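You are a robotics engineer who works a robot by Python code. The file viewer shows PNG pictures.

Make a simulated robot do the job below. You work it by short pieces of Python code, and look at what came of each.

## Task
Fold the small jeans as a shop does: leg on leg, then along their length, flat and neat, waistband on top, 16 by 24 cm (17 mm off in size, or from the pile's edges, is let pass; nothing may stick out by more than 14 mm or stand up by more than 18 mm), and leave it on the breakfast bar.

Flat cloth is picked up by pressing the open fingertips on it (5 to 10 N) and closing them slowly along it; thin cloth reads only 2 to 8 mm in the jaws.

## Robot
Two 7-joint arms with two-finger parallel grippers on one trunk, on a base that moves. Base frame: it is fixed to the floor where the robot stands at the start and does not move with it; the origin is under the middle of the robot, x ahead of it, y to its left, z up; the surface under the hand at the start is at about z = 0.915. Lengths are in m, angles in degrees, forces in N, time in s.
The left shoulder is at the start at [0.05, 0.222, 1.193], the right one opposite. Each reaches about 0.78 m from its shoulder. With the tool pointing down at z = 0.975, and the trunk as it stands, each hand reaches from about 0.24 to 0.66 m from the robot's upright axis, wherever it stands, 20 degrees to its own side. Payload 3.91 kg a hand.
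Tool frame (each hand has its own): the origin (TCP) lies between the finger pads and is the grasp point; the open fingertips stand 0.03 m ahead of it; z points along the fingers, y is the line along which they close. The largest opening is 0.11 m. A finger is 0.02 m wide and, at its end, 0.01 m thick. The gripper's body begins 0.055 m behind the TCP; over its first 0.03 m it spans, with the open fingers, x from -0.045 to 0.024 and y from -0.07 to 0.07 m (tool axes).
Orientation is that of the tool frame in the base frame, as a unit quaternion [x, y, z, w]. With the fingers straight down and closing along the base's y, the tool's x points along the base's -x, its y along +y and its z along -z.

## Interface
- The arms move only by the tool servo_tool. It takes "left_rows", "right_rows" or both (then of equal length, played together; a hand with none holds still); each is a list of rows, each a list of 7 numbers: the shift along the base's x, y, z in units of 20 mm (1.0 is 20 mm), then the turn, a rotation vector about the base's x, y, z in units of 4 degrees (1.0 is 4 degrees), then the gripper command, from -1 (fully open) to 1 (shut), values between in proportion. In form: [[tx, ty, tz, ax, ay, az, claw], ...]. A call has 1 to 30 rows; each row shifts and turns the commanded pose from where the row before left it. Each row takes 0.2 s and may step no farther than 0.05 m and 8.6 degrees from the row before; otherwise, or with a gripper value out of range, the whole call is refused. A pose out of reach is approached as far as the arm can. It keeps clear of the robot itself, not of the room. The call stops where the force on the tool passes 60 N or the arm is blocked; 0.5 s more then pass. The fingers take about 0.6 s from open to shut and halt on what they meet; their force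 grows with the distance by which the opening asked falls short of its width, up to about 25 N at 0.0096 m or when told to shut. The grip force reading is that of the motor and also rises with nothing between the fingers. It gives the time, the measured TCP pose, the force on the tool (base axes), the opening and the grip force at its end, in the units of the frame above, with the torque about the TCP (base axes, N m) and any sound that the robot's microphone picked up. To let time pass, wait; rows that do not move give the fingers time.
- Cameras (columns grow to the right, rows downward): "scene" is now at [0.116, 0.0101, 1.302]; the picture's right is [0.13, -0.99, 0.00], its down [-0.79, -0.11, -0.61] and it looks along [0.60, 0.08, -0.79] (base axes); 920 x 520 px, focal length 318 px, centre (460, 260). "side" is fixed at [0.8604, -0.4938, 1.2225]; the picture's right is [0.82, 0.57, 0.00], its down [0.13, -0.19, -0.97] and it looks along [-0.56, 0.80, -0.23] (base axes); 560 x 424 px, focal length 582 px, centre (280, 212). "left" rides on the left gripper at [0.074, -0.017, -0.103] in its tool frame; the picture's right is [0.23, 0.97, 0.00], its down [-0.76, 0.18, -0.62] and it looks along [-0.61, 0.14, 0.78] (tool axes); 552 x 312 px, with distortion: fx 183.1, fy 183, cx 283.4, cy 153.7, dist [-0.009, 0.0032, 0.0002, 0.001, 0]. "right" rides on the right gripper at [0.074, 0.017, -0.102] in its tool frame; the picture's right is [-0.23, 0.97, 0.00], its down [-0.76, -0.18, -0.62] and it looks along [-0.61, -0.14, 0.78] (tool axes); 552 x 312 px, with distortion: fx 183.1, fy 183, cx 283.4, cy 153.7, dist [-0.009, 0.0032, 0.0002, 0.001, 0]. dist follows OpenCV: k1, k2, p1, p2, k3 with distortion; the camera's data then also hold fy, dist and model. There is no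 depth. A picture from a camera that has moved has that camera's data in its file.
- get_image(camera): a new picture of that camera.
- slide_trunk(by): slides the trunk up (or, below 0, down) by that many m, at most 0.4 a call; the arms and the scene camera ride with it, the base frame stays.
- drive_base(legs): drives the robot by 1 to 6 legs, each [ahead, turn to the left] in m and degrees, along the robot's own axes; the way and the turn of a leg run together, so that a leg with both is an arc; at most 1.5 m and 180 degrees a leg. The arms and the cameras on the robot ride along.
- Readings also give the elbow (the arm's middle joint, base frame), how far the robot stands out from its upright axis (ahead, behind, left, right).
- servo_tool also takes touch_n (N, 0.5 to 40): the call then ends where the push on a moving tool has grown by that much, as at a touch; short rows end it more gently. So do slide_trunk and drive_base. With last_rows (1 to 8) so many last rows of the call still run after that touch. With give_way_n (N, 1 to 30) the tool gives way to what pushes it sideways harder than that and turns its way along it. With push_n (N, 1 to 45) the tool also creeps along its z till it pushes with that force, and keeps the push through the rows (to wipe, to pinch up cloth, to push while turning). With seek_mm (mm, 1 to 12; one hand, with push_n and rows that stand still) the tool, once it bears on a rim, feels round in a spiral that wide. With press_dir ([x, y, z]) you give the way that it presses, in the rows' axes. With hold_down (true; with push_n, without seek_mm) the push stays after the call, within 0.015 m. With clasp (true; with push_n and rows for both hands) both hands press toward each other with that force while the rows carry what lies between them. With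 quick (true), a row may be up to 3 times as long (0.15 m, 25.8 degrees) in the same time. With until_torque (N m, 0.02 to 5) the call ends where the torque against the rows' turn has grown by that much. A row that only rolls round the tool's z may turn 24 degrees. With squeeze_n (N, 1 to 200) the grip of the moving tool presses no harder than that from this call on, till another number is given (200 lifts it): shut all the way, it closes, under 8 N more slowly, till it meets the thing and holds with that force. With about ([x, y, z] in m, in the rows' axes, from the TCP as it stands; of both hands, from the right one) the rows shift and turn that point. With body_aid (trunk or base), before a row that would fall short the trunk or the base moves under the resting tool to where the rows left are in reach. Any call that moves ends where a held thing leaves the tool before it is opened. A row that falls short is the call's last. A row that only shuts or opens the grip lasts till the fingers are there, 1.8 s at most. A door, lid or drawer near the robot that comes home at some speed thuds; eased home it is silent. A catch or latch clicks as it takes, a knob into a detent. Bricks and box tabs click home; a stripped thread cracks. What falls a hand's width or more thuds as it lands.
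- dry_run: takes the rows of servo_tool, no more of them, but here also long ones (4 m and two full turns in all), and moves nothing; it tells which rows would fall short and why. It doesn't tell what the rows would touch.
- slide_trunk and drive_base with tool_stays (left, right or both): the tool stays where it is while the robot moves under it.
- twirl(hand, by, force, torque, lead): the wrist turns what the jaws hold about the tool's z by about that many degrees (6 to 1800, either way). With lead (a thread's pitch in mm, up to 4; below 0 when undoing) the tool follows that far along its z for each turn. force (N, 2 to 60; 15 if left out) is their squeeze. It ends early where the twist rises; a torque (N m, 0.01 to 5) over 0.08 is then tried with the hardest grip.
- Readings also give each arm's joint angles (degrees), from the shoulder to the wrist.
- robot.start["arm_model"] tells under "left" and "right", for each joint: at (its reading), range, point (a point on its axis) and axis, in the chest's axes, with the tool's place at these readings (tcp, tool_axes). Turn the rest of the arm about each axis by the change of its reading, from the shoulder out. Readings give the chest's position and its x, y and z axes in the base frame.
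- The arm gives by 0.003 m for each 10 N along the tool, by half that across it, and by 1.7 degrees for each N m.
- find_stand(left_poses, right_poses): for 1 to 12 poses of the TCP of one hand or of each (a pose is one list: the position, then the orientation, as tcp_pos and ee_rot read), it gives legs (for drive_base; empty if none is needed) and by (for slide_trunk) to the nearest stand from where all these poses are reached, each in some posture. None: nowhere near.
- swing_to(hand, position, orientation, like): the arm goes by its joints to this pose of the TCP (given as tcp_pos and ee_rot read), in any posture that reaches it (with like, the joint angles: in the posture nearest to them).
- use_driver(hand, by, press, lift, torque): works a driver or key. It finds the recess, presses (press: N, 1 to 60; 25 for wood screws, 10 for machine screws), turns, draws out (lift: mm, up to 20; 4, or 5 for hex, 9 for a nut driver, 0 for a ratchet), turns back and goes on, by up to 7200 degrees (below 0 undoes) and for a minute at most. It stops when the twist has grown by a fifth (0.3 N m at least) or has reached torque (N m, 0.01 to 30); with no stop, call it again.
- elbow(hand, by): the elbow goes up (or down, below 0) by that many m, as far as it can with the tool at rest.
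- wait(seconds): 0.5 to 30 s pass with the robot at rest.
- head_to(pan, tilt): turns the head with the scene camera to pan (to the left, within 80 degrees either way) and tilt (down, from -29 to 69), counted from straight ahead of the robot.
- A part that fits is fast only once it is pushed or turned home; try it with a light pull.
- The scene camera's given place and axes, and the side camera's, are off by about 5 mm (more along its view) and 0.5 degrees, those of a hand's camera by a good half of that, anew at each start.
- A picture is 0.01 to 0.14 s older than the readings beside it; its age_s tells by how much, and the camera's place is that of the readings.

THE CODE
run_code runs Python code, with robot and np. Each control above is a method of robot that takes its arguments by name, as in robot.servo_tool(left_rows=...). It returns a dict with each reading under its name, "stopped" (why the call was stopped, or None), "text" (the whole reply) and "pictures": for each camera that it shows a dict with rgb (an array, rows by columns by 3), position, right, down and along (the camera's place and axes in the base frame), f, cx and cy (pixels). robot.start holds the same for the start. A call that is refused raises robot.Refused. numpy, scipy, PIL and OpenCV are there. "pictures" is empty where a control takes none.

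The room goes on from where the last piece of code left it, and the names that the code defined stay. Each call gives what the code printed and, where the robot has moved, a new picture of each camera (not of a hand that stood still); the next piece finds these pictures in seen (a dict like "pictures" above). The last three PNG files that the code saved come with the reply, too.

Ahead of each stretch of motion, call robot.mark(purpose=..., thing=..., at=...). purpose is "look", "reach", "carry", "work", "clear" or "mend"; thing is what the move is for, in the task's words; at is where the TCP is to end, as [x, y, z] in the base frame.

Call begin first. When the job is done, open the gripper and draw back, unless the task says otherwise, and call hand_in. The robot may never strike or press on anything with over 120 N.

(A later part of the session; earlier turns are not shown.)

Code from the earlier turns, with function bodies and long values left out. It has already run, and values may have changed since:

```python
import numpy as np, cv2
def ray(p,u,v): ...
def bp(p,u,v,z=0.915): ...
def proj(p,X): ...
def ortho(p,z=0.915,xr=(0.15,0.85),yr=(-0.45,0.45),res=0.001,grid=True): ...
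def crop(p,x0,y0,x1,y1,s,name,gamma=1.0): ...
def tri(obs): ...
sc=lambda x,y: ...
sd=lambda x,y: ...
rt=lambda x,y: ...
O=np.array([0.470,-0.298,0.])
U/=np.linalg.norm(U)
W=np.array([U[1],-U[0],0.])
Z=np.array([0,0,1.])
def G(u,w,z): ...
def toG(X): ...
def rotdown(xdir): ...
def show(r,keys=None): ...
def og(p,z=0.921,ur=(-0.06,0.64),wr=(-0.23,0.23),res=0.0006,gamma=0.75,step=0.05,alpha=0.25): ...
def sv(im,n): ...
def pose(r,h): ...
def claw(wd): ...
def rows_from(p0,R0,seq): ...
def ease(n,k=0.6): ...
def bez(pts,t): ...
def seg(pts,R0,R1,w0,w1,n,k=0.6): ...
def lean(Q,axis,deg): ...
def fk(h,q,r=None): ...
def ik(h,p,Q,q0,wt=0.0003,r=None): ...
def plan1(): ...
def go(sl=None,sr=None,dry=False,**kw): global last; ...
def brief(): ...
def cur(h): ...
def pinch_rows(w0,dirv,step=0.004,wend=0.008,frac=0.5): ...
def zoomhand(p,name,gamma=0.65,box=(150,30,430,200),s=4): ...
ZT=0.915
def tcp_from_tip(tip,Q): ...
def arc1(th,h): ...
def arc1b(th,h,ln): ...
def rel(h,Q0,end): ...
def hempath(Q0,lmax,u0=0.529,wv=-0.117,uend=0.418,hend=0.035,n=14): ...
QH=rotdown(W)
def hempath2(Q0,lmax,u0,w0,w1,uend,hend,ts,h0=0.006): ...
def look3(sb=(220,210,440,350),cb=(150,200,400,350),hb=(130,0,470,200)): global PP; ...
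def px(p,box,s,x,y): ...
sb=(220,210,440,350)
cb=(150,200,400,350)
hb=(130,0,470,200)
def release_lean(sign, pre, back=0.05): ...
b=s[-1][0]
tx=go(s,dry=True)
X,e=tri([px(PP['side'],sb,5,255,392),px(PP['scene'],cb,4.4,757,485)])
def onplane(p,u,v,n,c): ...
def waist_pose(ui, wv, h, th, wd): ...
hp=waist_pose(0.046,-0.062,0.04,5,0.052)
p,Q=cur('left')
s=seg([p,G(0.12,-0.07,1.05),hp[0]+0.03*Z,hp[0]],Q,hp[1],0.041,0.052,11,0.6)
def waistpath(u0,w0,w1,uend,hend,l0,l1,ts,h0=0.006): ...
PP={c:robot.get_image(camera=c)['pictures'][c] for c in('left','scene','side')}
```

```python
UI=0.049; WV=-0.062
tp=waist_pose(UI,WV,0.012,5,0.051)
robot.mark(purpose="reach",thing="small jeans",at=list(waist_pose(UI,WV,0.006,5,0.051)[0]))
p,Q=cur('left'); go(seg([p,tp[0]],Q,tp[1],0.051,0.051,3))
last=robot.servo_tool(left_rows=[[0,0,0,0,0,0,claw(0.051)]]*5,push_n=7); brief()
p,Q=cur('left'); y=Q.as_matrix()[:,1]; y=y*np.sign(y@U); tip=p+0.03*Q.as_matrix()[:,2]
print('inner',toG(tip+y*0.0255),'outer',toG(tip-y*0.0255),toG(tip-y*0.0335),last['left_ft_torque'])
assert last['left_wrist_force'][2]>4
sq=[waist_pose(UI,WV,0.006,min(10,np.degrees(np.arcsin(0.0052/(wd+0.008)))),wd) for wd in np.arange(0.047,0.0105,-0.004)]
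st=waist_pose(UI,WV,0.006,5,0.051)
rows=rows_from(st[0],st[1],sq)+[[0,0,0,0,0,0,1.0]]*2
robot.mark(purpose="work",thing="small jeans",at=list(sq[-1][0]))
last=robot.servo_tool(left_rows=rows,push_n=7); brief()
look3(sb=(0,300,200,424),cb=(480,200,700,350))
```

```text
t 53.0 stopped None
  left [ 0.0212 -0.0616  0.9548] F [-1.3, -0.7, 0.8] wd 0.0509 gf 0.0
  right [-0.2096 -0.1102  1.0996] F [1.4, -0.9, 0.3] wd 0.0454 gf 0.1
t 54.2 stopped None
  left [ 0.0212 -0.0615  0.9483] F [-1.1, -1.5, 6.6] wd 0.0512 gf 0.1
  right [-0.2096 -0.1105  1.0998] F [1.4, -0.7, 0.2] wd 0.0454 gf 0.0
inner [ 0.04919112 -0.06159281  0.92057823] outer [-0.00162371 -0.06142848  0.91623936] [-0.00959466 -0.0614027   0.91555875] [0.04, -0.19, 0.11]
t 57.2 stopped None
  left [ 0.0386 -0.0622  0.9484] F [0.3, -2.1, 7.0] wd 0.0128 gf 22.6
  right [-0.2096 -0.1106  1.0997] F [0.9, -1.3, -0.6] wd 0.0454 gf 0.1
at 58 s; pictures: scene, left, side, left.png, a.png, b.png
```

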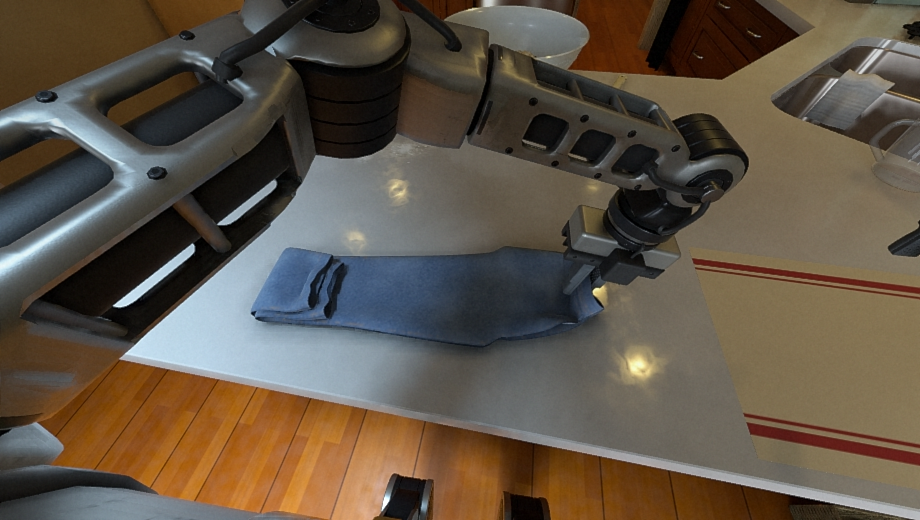

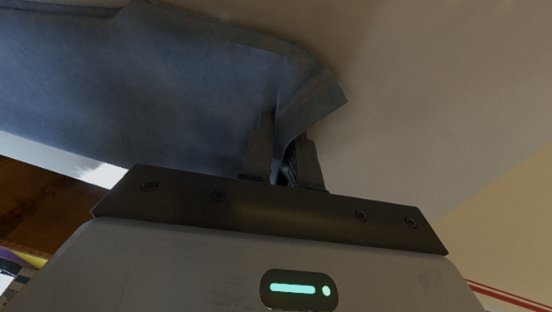

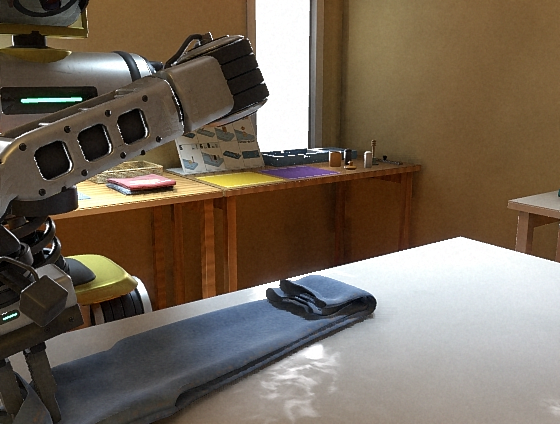

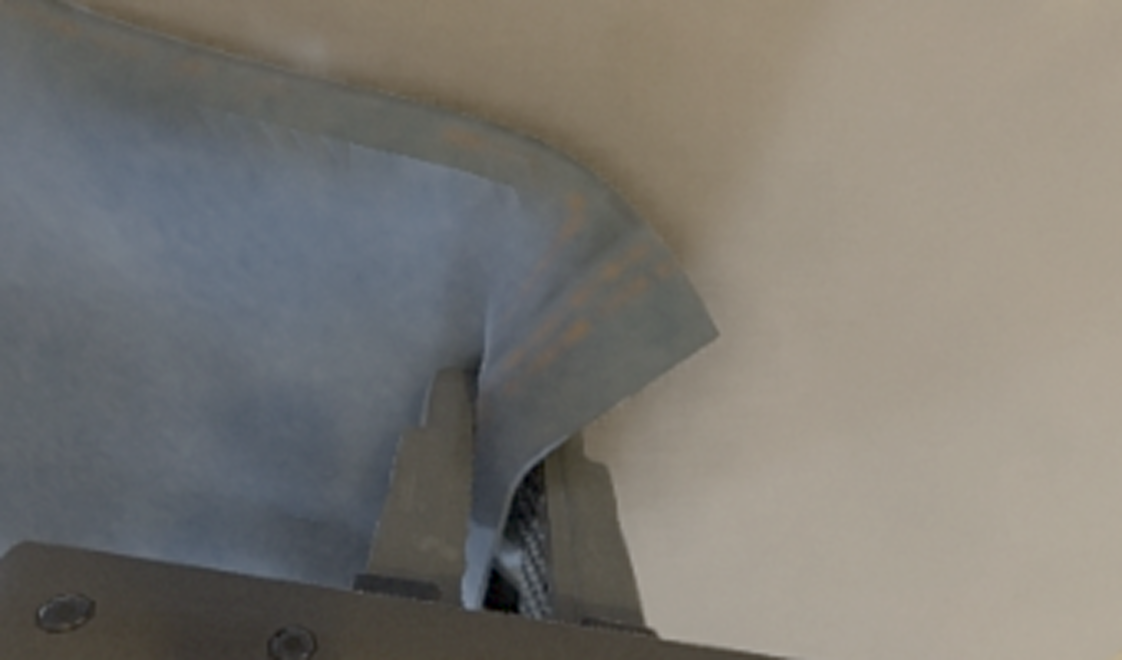

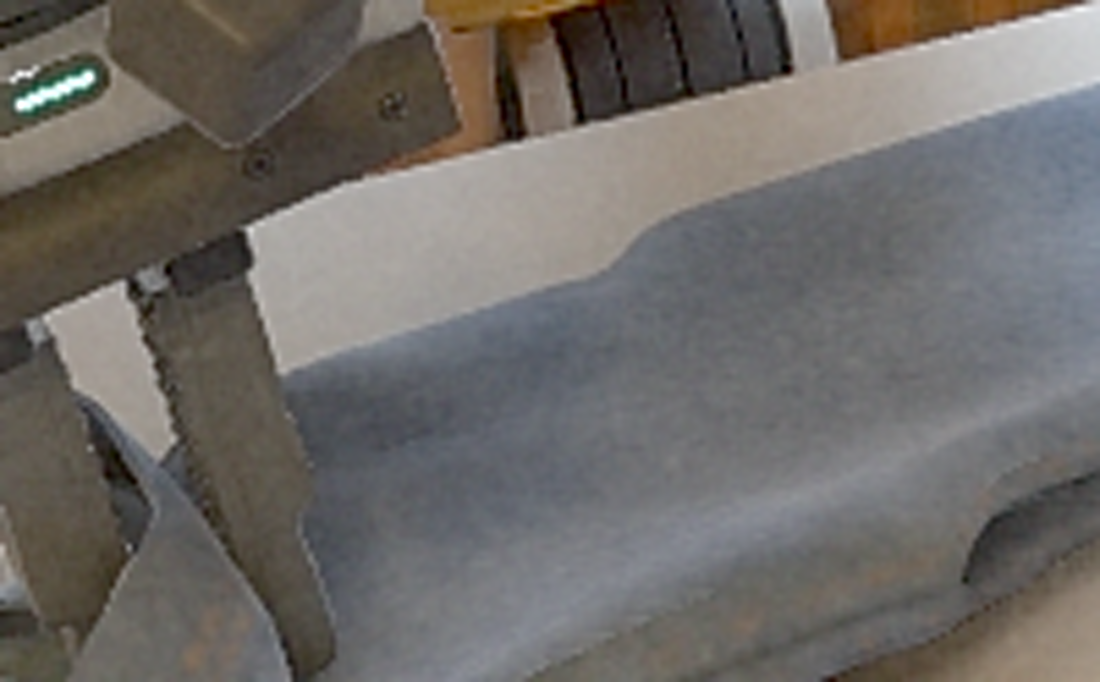

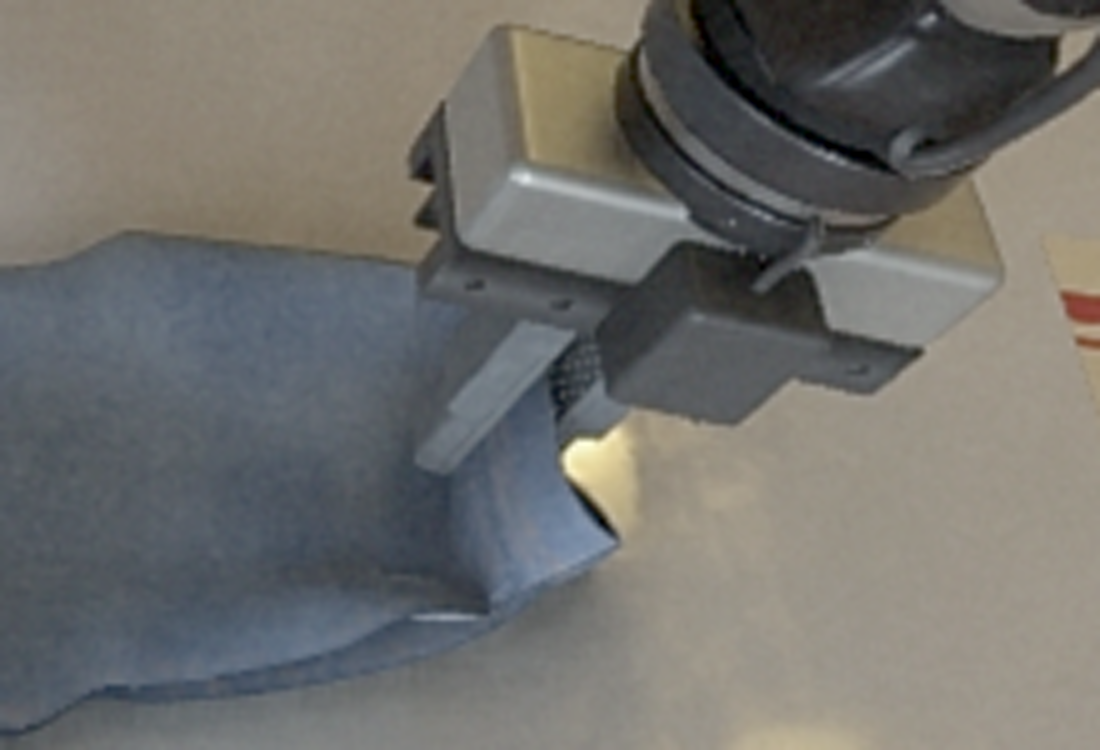

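```python
p,Q=cur('left'); tip=toG(p+0.03*Q.as_matrix()[:,2]); print(tip)
WP=lambda ts: waistpath(tip[0],-0.062,-0.063,0.404,0.052,10,-50,ts,h0=tip[2]-ZT)
s=WP(0.72*ease(17,0.5))
robot.mark(purpose="work",thing="small jeans",at=list(s[-1][0]))
go(s)
sb=(120,170,420,400);cb=(180,160,520,370)
look3(sb=sb,cb=cb)
```

```text
[ 0.04394325 -0.06212181  0.91887795]
t 61.7 stopped None
  left [ 0.3514 -0.0623  1.0711] F [-0.8, 0.2, -2.1] wd 0.0074 gf 15.7
  right [-0.2093 -0.1103  1.0998] F [-0.3, -2.0, -1.2] wd 0.0454 gf 0.0
at 62 s; pictures: scene, left, side, left.png, a.png, b.png
```

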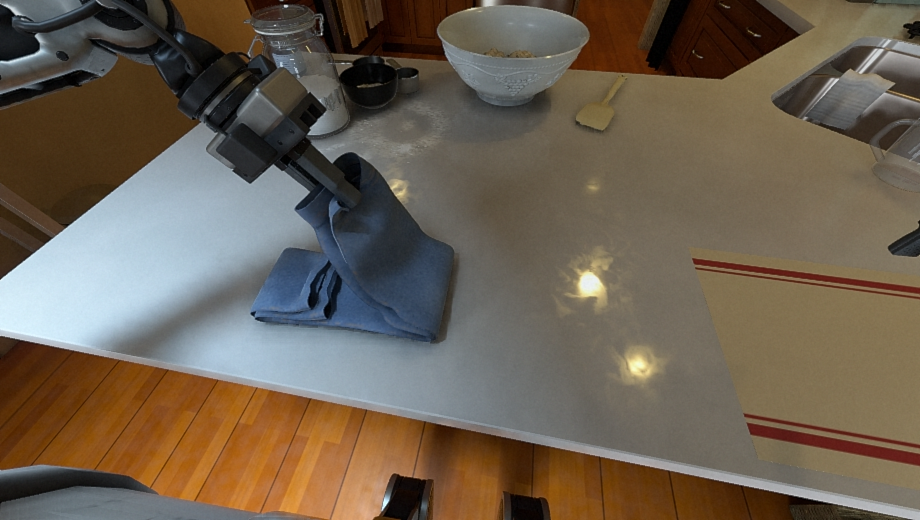

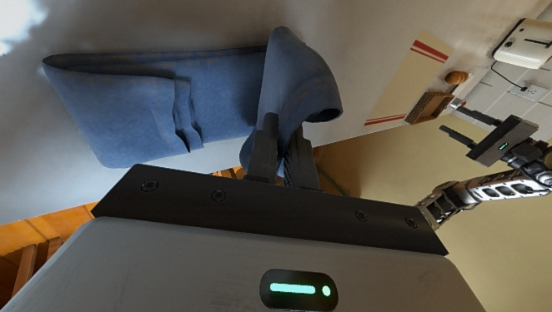

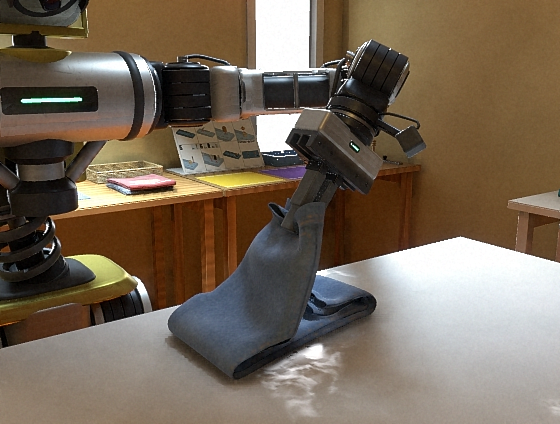

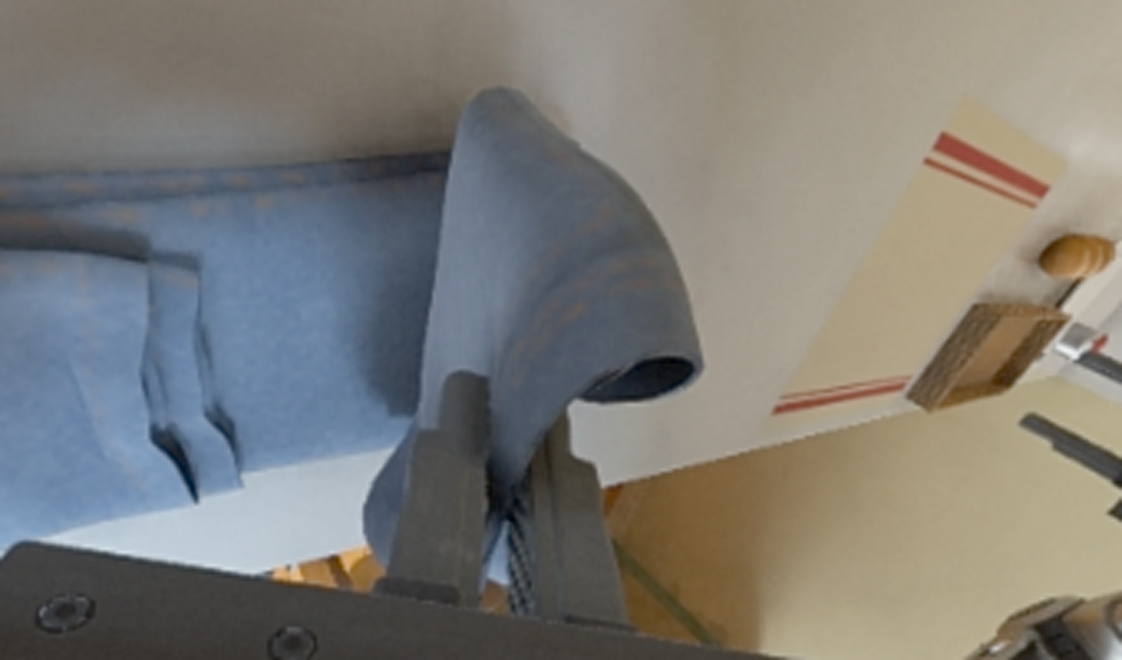

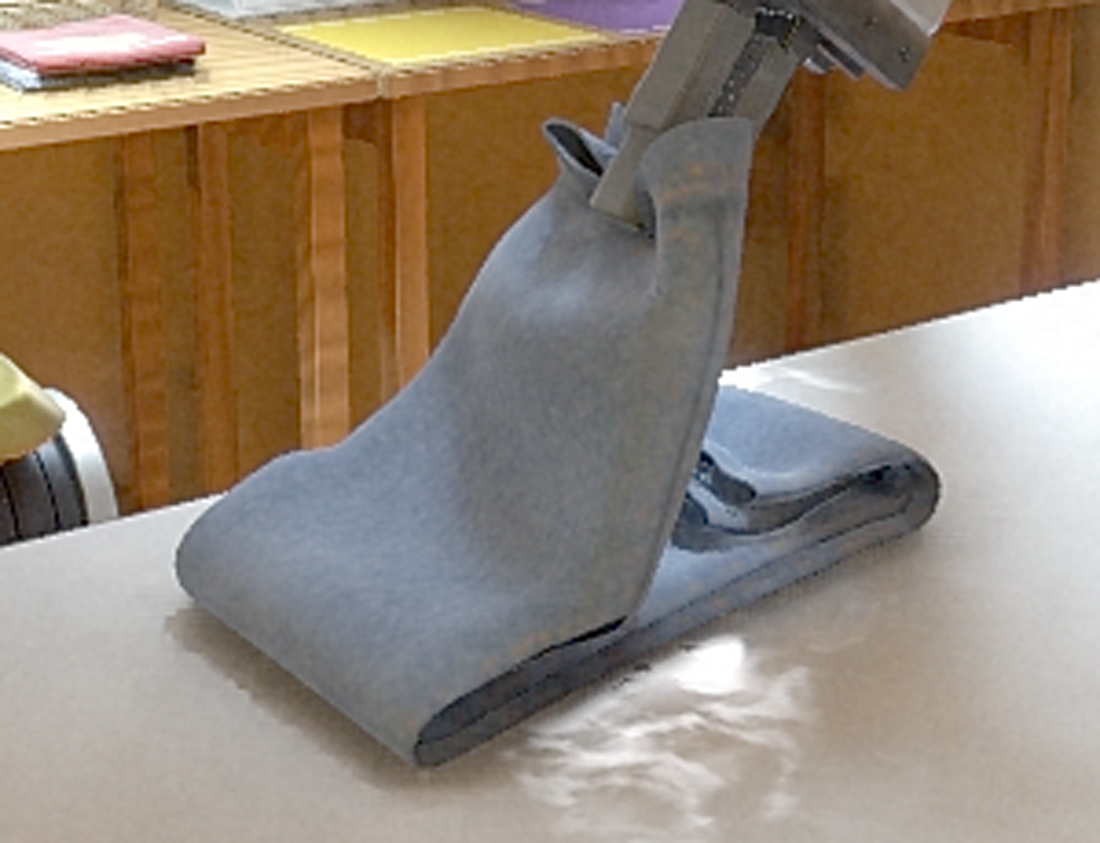

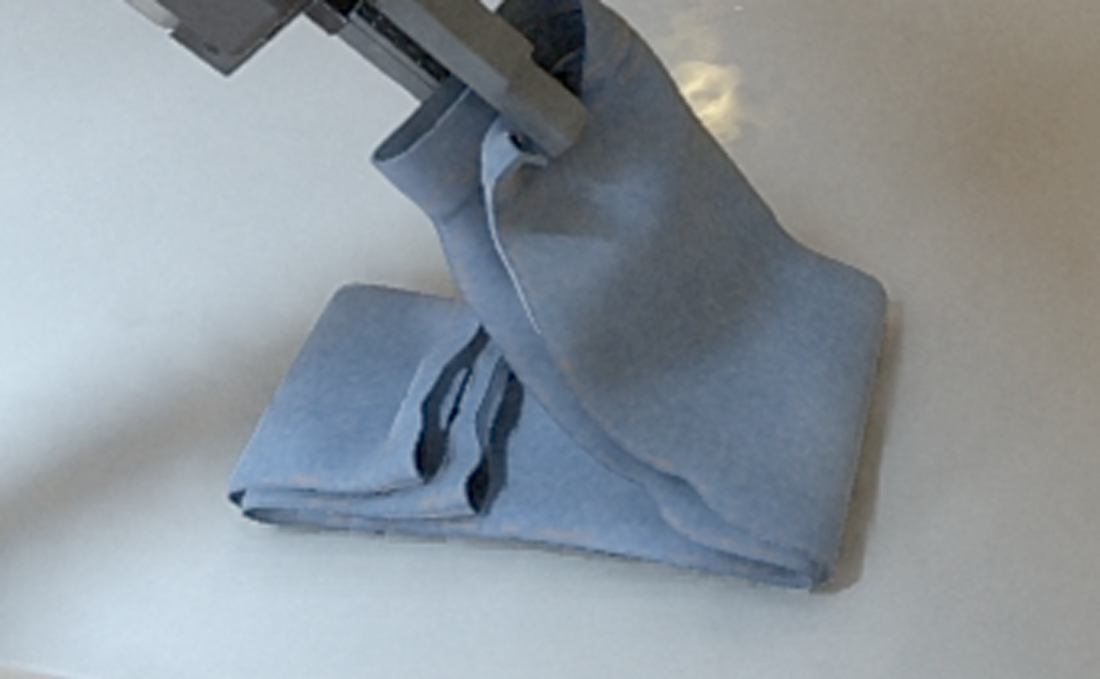

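```python
ss=1100/300; cs=1100/340
X,e=tri([px(PP['side'],sb,ss,178,555),px(PP['scene'],cb,cs,833,572)]);print('near apex',toG(X),e)
X,e=tri([px(PP['side'],sb,ss,415,745),px(PP['scene'],cb,cs,887,292)]);print('far apex',toG(X),e)
print(onplane(*px(PP['side'],sb,ss,625,620),W,-0.01),onplane(*px(PP['side'],sb,ss,940,485),W,-0.06))
X,e=tri([px(PP['side'],sb,ss,625,618),px(PP['scene'],cb,cs,800,243)]);print('crotch',toG(X),e)
sv(og(PP['scene'],z=0.93,ur=(0.18,0.52),wr=(-0.2,0.03),res=0.0004,step=0.02,alpha=0.15),'a.png')
```

```text
near apex [ 0.2210579  -0.16895114  0.93321509] [array([-0.5,  0.1]), array([-0.4, -0.3])]
far apex [ 0.22118025 -0.02583582  0.92690707] [array([ 0.3, -0.2]), array([0.2, 0.1])]
[ 0.28278822 -0.01        0.95236468] [ 0.467497   -0.06        0.93189767]
crotch [ 0.27243325 -0.01163401  0.94875748] [array([-8.7,  5.8]), array([-5.5, -4.8])]
at 62 s; pictures: a.png
```

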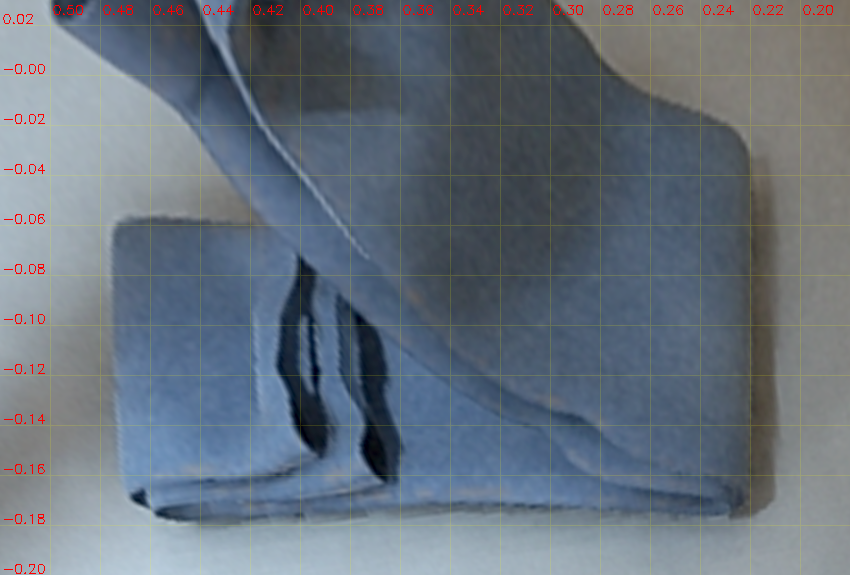

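```python
p,Q=cur('left'); t1=p+0.03*Q.as_matrix()[:,2]; print(toG(t1))
Qe=lean(QH,W,-58); te=G(0.402,-0.063,ZT+0.046)
s=[(tcp_from_tip(a,B),B,1.0) for a,B,_ in seg([t1,G(0.383,-0.063,ZT+0.105),te],Q,Qe,0,0,8,0.6)]
tx=go(s,dry=True);print(tx)
robot.mark(purpose="work",thing="small jeans",at=list(s[-1][0]))
if 'short' not in tx: go(s)
sb=(150,220,430,400);cb=(200,200,480,360)
look3(sb=sb,cb=cb,hb=(150,0,490,200))
```

```text
[ 0.33387788 -0.06253093  1.04675019]
every row is in reach
t 63.8 stopped None
  left [ 0.4272 -0.0635  0.976 ] F [-0.5, 1.6, -1.6] wd 0.0074 gf 15.8
  right [-0.2096 -0.1102  1.0996] F [0.2, -0.6, -1.8] wd 0.0454 gf 0.0
at 64 s; pictures: scene, left, side, left.png, a.png, b.png
```

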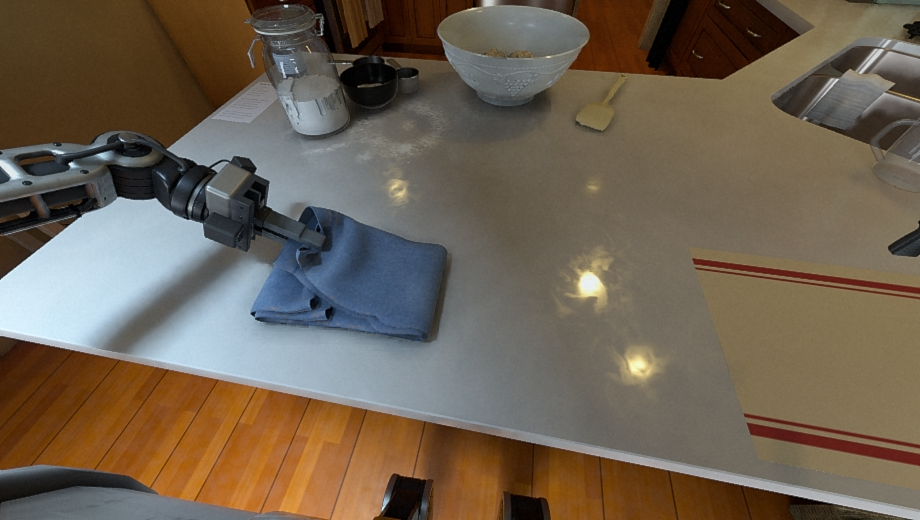

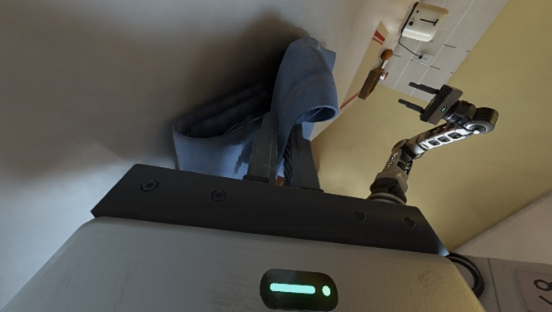

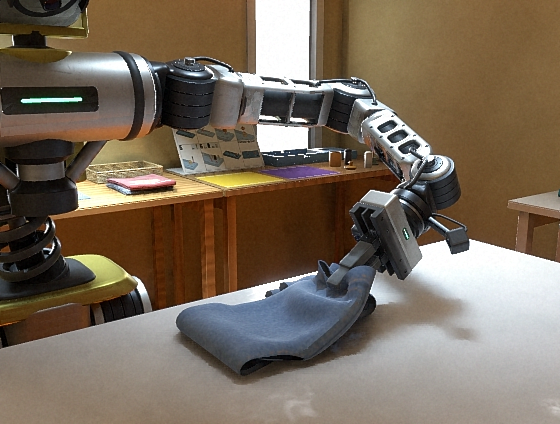

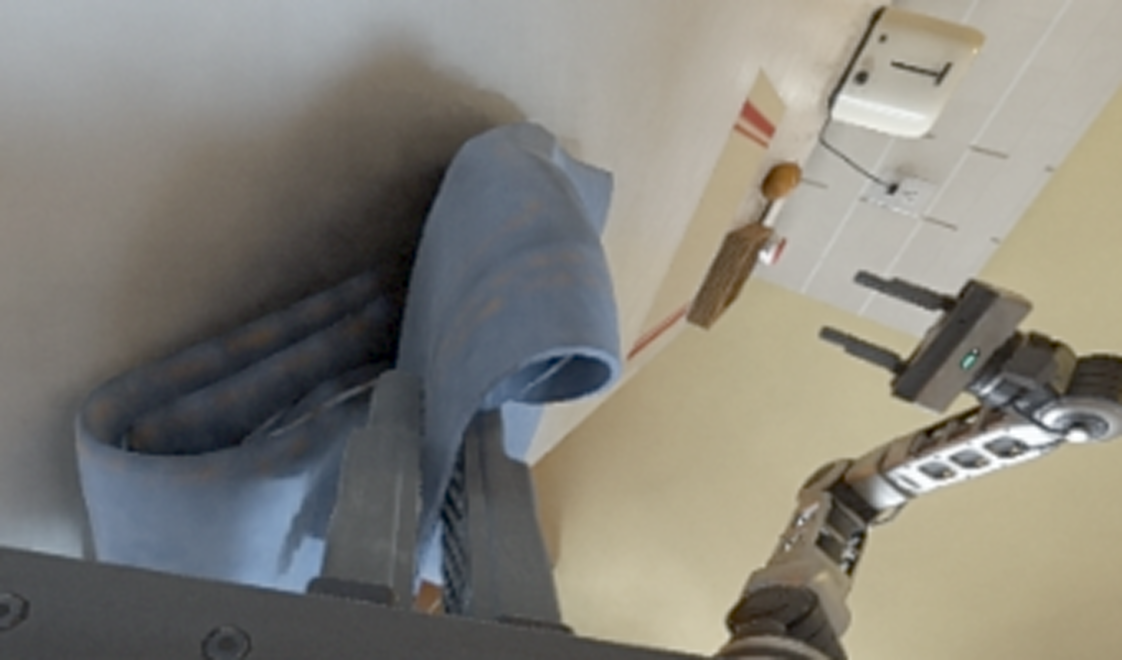

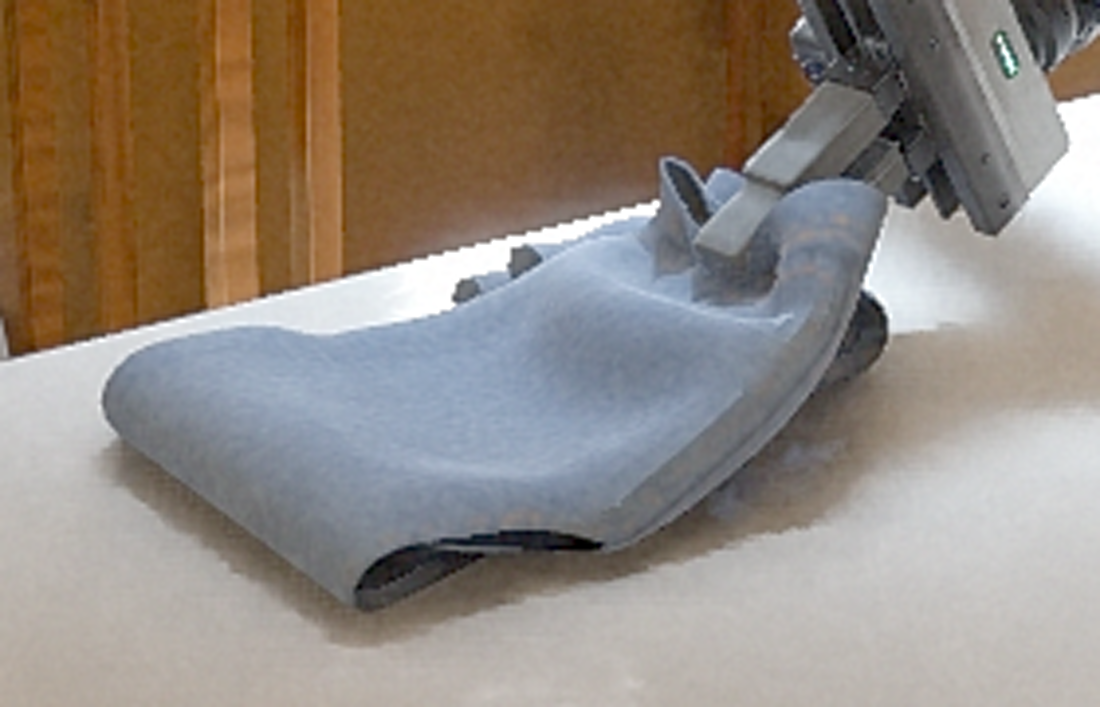

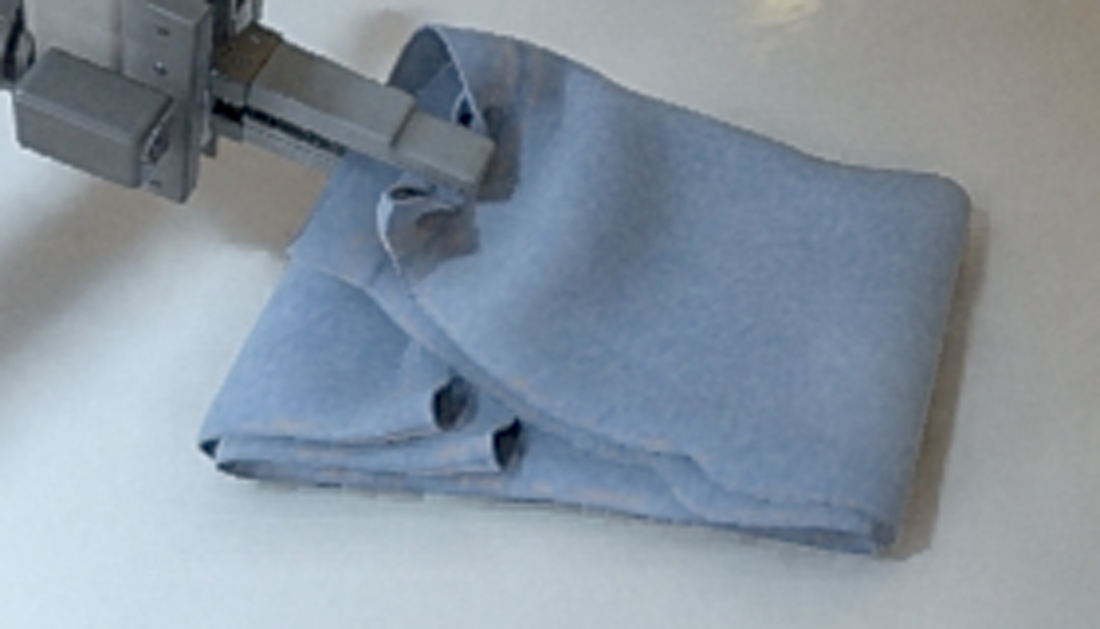

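```python
ss=1100/280; cs=1100/280
X,e=tri([px(PP['side'],sb,ss,103,400),px(PP['scene'],cb,cs,897,535)]);print('near apex',toG(X),e)
X,e=tri([px(PP['side'],sb,ss,353,592),px(PP['scene'],cb,cs,971,203)]);print('far apex',toG(X),e)
X,e=tri([px(PP['side'],sb,ss,602,546),px(PP['left'],(150,0),3.3,535,124)]);print('crotch',toG(X),e)
X,e=tri([px(PP['side'],sb,ss,885,198),px(PP['scene'],cb,cs,425,30),px(PP['left'],(150,0),3.3,565,350)]);print('waist far corner',toG(X),e)
X,e=tri([px(PP['side'],sb,ss,662,160),px(PP['scene'],cb,cs,383,195)]);print('waist near upper corner',toG(X),e)
sv(og(PP['scene'],z=0.935,ur=(0.18,0.52),wr=(-0.2,0.05),res=0.0004,step=0.02,alpha=0.15),'a.png')
```

```text
near apex [ 0.23214235 -0.16875267  0.93009581] [array([ 0.3, -0.2]), array([0.2, 0.2])]
far apex [ 0.23151353 -0.02874853  0.92516484] [array([ 0.5, -0.3]), array([0.3, 0.2])]
crotch [ 0.30163375 -0.00909651  0.92199963] [array([1.3, 1.6]), array([1. , 1.9])]
waist far corner [ 0.42786704 -0.02780686  0.99142955] [array([-0. ,  1.2]), array([-0.1, -0.8]), array([0.1, 2.4])]
waist near upper corner [ 0.40617198 -0.10475083  0.99111233] [array([ 1., -1.]), array([1.1, 1. ])]
at 64 s; pictures: a.png
```

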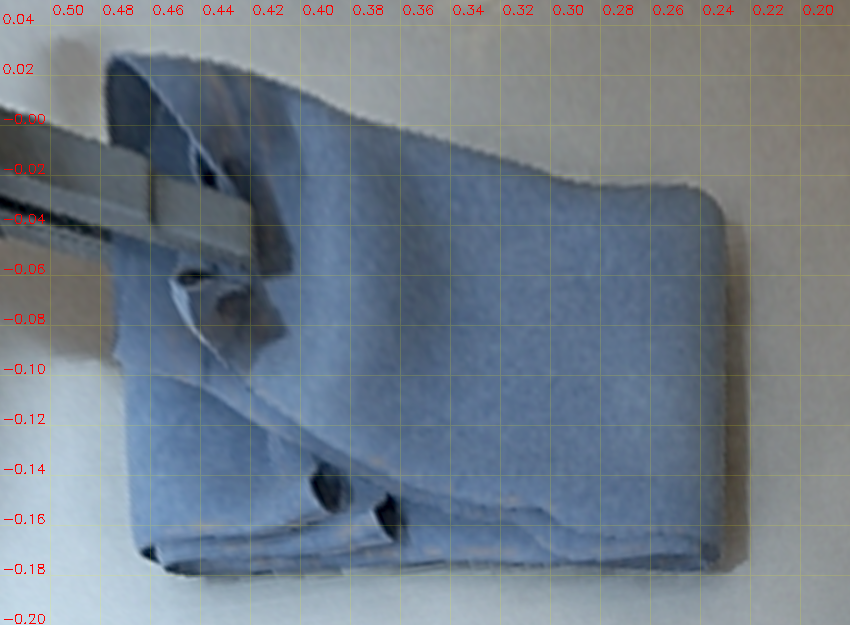

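```python
s=release_lean(+1,0.010*U-0.001*W,back=0.07)
b=s[-1][0]
s+=seg([b,b+0.03*U+0.01*Z,G(0.55,-0.075,1.05)],s[-1][1],lean(QH,W,-25),0.038,0.04,6,0.5)
tx=go(s,dry=True);print(tx)
robot.mark(purpose="clear",thing="small jeans",at=list(s[-1][0]))
if 'short' not in tx: go(s)
hb=(212,0,552,200)
look3(sb=sb,cb=cb,hb=hb)
```

```text
every row is in reach
t 66.9 stopped None
  left [ 0.55   -0.0746  1.051 ] F [-0.7, -0.8, -1.9] wd 0.0384 gf 0.1
  right [-0.2096 -0.1101  1.0995] F [0.3, -1.1, -1.0] wd 0.0454 gf 0.0
at 67 s; pictures: scene, left, side, left.png, a.png, b.png
```

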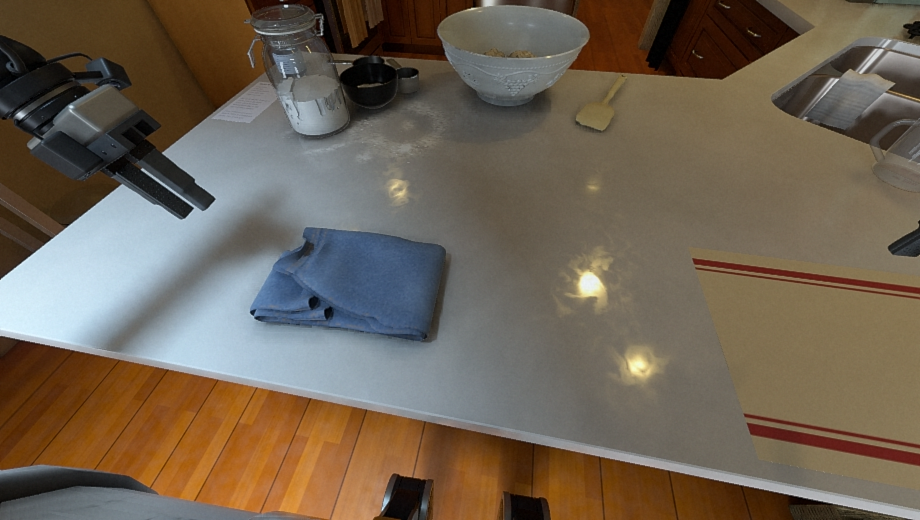

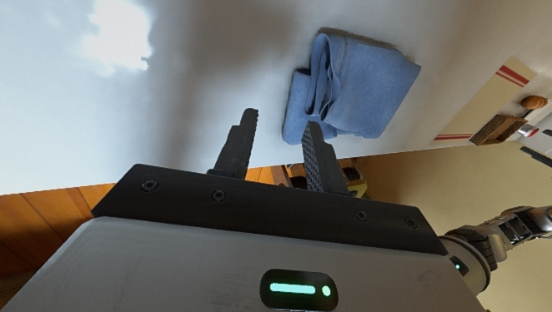

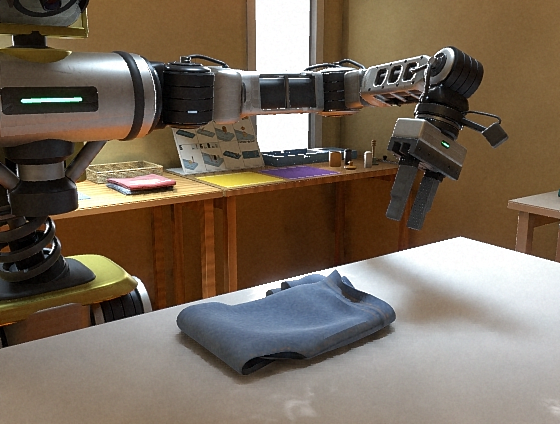

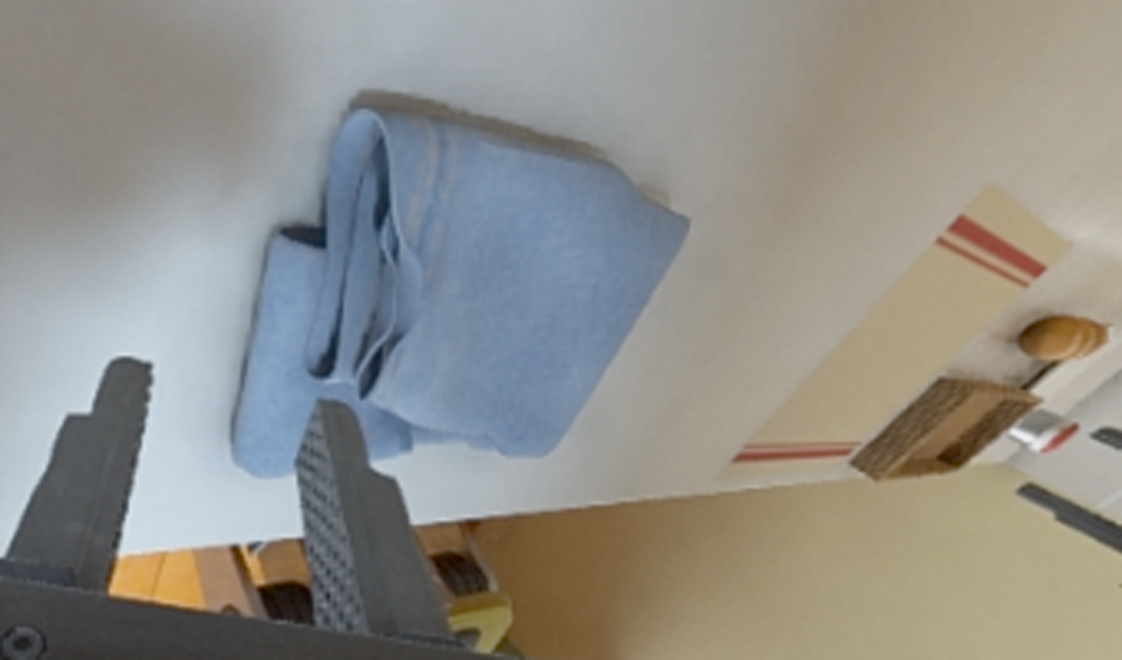

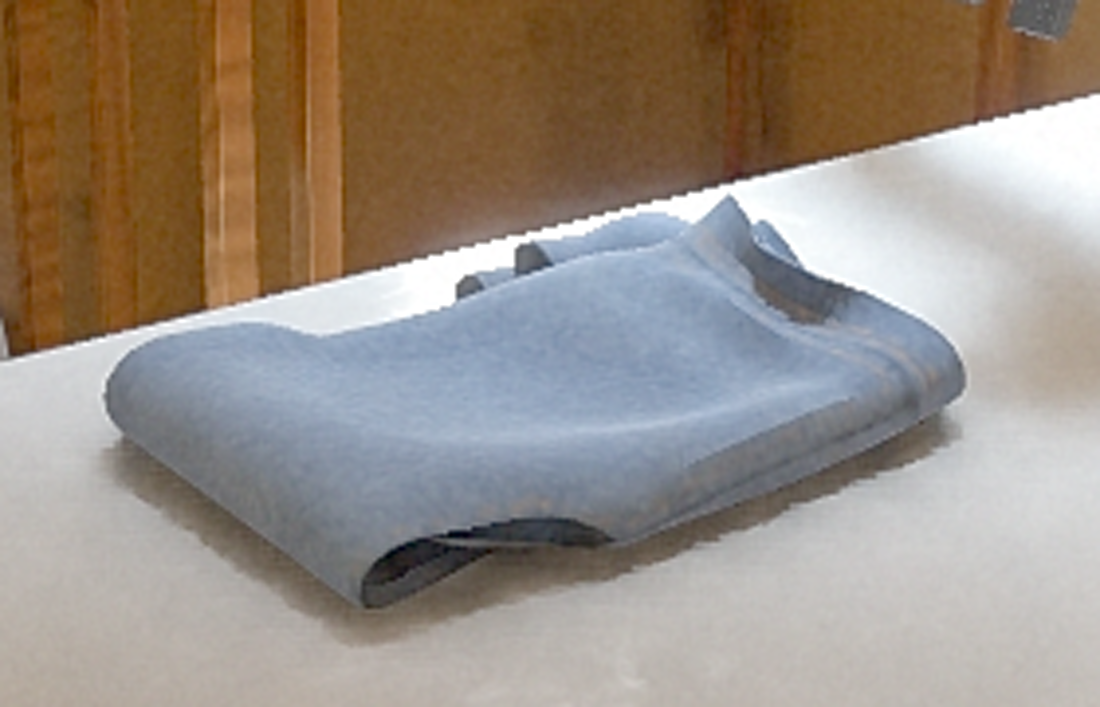

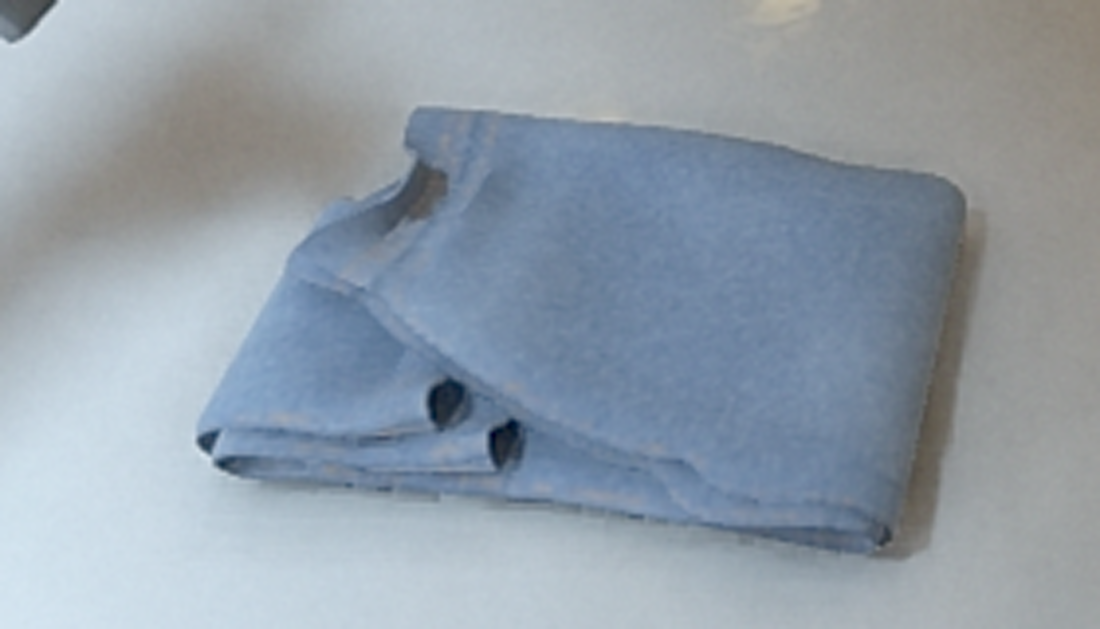

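```python
Ls=lambda x,y:px(PP['left'],hb,3.3,x,y); Sd=lambda x,y:px(PP['side'],sb,ss,x,y); Sc=lambda x,y:px(PP['scene'],cb,cs,x,y)
def T(n,*o):
    X,e=tri(list(o)); g=toG(X); print(f"{n:22s} u={g[0]:.4f} w={g[1]:.4f} h={g[2]-ZT:.4f}",[list(map(float,a)) for a in e]); return g
T('near apex',Sd(106,400),Sc(893,535))
T('far apex',Sd(360,592),Sc(966,203))
T('waist far corner',Sd(965,382),Ls(366,109),Sc(413,113))
T('upper near corner',Sd(729,194),Sc(300,252),Ls(362,393))
T('lower near corner',Sd(762,221),Sc(288,268),Ls(315,372))
T('crease tip',Sd(860,293),Sc(417,160),Ls(392,208))
T('crotch',Sd(610,542),Ls(612,168))
T('hem mouth',Sd(527,244),Sc(428,398))
T('hip',Sd(265,326),Sc(700,475))
a=og(PP['scene'],z=0.94,ur=(0.19,0.51),wr=(-0.2,0.05),res=0.0005,step=0.02,alpha=0.15)
b=og(PP['left'],z=0.94,ur=(0.19,0.51),wr=(-0.2,0.05),res=0.0005,step=0.02,alpha=0.15)
sv(np.hstack([a,b]),'a.png')
crop(PP['left'],270,15,370,150,7,'b.png',0.7)
```

```text
near apex              u=0.2333 w=-0.1688 h=0.0148 [[0.4, -0.2], [0.3, 0.2]]
far apex               u=0.2335 w=-0.0285 h=0.0096 [[0.5, -0.3], [0.3, 0.2]]
waist far corner       u=0.4595 w=-0.0155 h=0.0141 [[2.6, -0.7], [-1.4, 3.5], [2.3, -0.2]]
upper near corner      u=0.4428 w=-0.1097 h=0.0509 [[1.7, 2.2], [1.8, -1.5], [-0.5, 3.9]]
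lower near corner      u=0.4572 w=-0.1079 h=0.0369 [[1.7, 3.3], [0.2, -1.6], [0.5, 4.0]]
crease tip             u=0.4423 w=-0.0461 h=0.0304 [[2.2, 5.6], [-0.7, -3.6], [-0.1, 7.2]]
crotch                 u=0.3055 w=-0.0106 h=0.0072 [[1.1, 0.9], [0.3, 1.0]]
hem mouth              u=0.3864 w=-0.1527 h=0.0365 [[0.2, -0.2], [0.3, 0.2]]
hip                    u=0.2920 w=-0.1646 h=0.0279 [[2.5, -1.5], [2.4, 1.7]]
at 67 s; pictures: a.png, b.png
```

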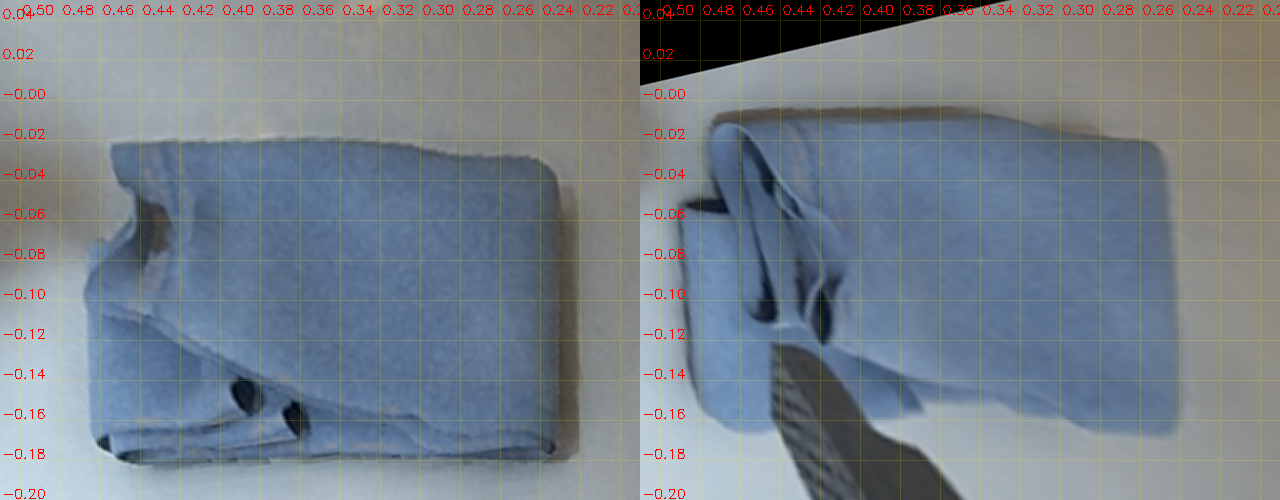

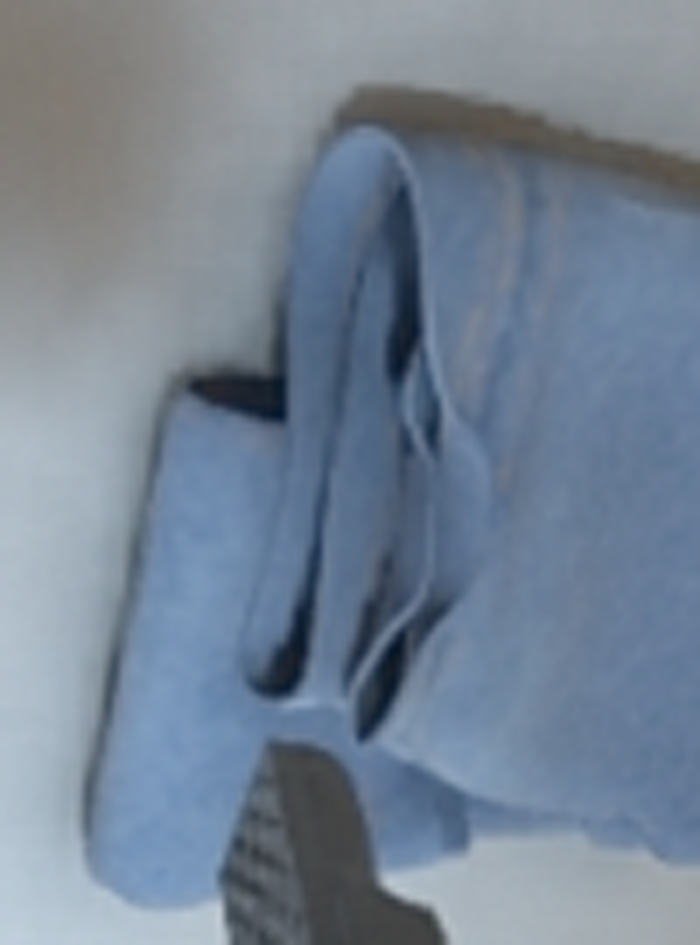

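```python
def tipP(u,w,h,Q=None): return tcp_from_tip(G(u,w,ZT+h),Q if Q is not None else QH)
robot.mark(purpose="work",thing="small jeans",at=list(tipP(0.441,-0.104,0.018)))
p,Q=cur('left')
s=seg([p,tipP(0.45,-0.10,0.12),tipP(0.42,-0.104,0.10),tipP(0.428,-0.104,0.062)],Q,QH,0.038,0.004,8,0.4)
s+=seg([s[-1][0],tipP(0.441,-0.104,0.027)],QH,QH,0.004,0.004,4,0.3)
go(s)
last=robot.servo_tool(left_rows=[[0,0,0,0,0,0,claw(0.004)]]*10,push_n=15); brief()
hb=(130,0,470,200)
look3(sb=sb,cb=cb,hb=hb)
```

```text
t 69.8 stopped None
  left [ 0.4413 -0.1043  0.9718] F [-0.3, -2.1, 0.1] wd 0.0042 gf 0.1
  right [-0.2097 -0.1102  1.0996] F [-0.8, -0.4, -0.4] wd 0.0454 gf 0.0
t 72.0 stopped None
  left [ 0.441  -0.1044  0.9601] F [-1.8, 2.0, 14.7] wd 0.0042 gf 0.3
  right [-0.2101 -0.1111  1.0996] F [-0.8, -0.4, -0.3] wd 0.0454 gf 0.0
at 72 s; pictures: scene, left, side, left.png, a.png, b.png
```

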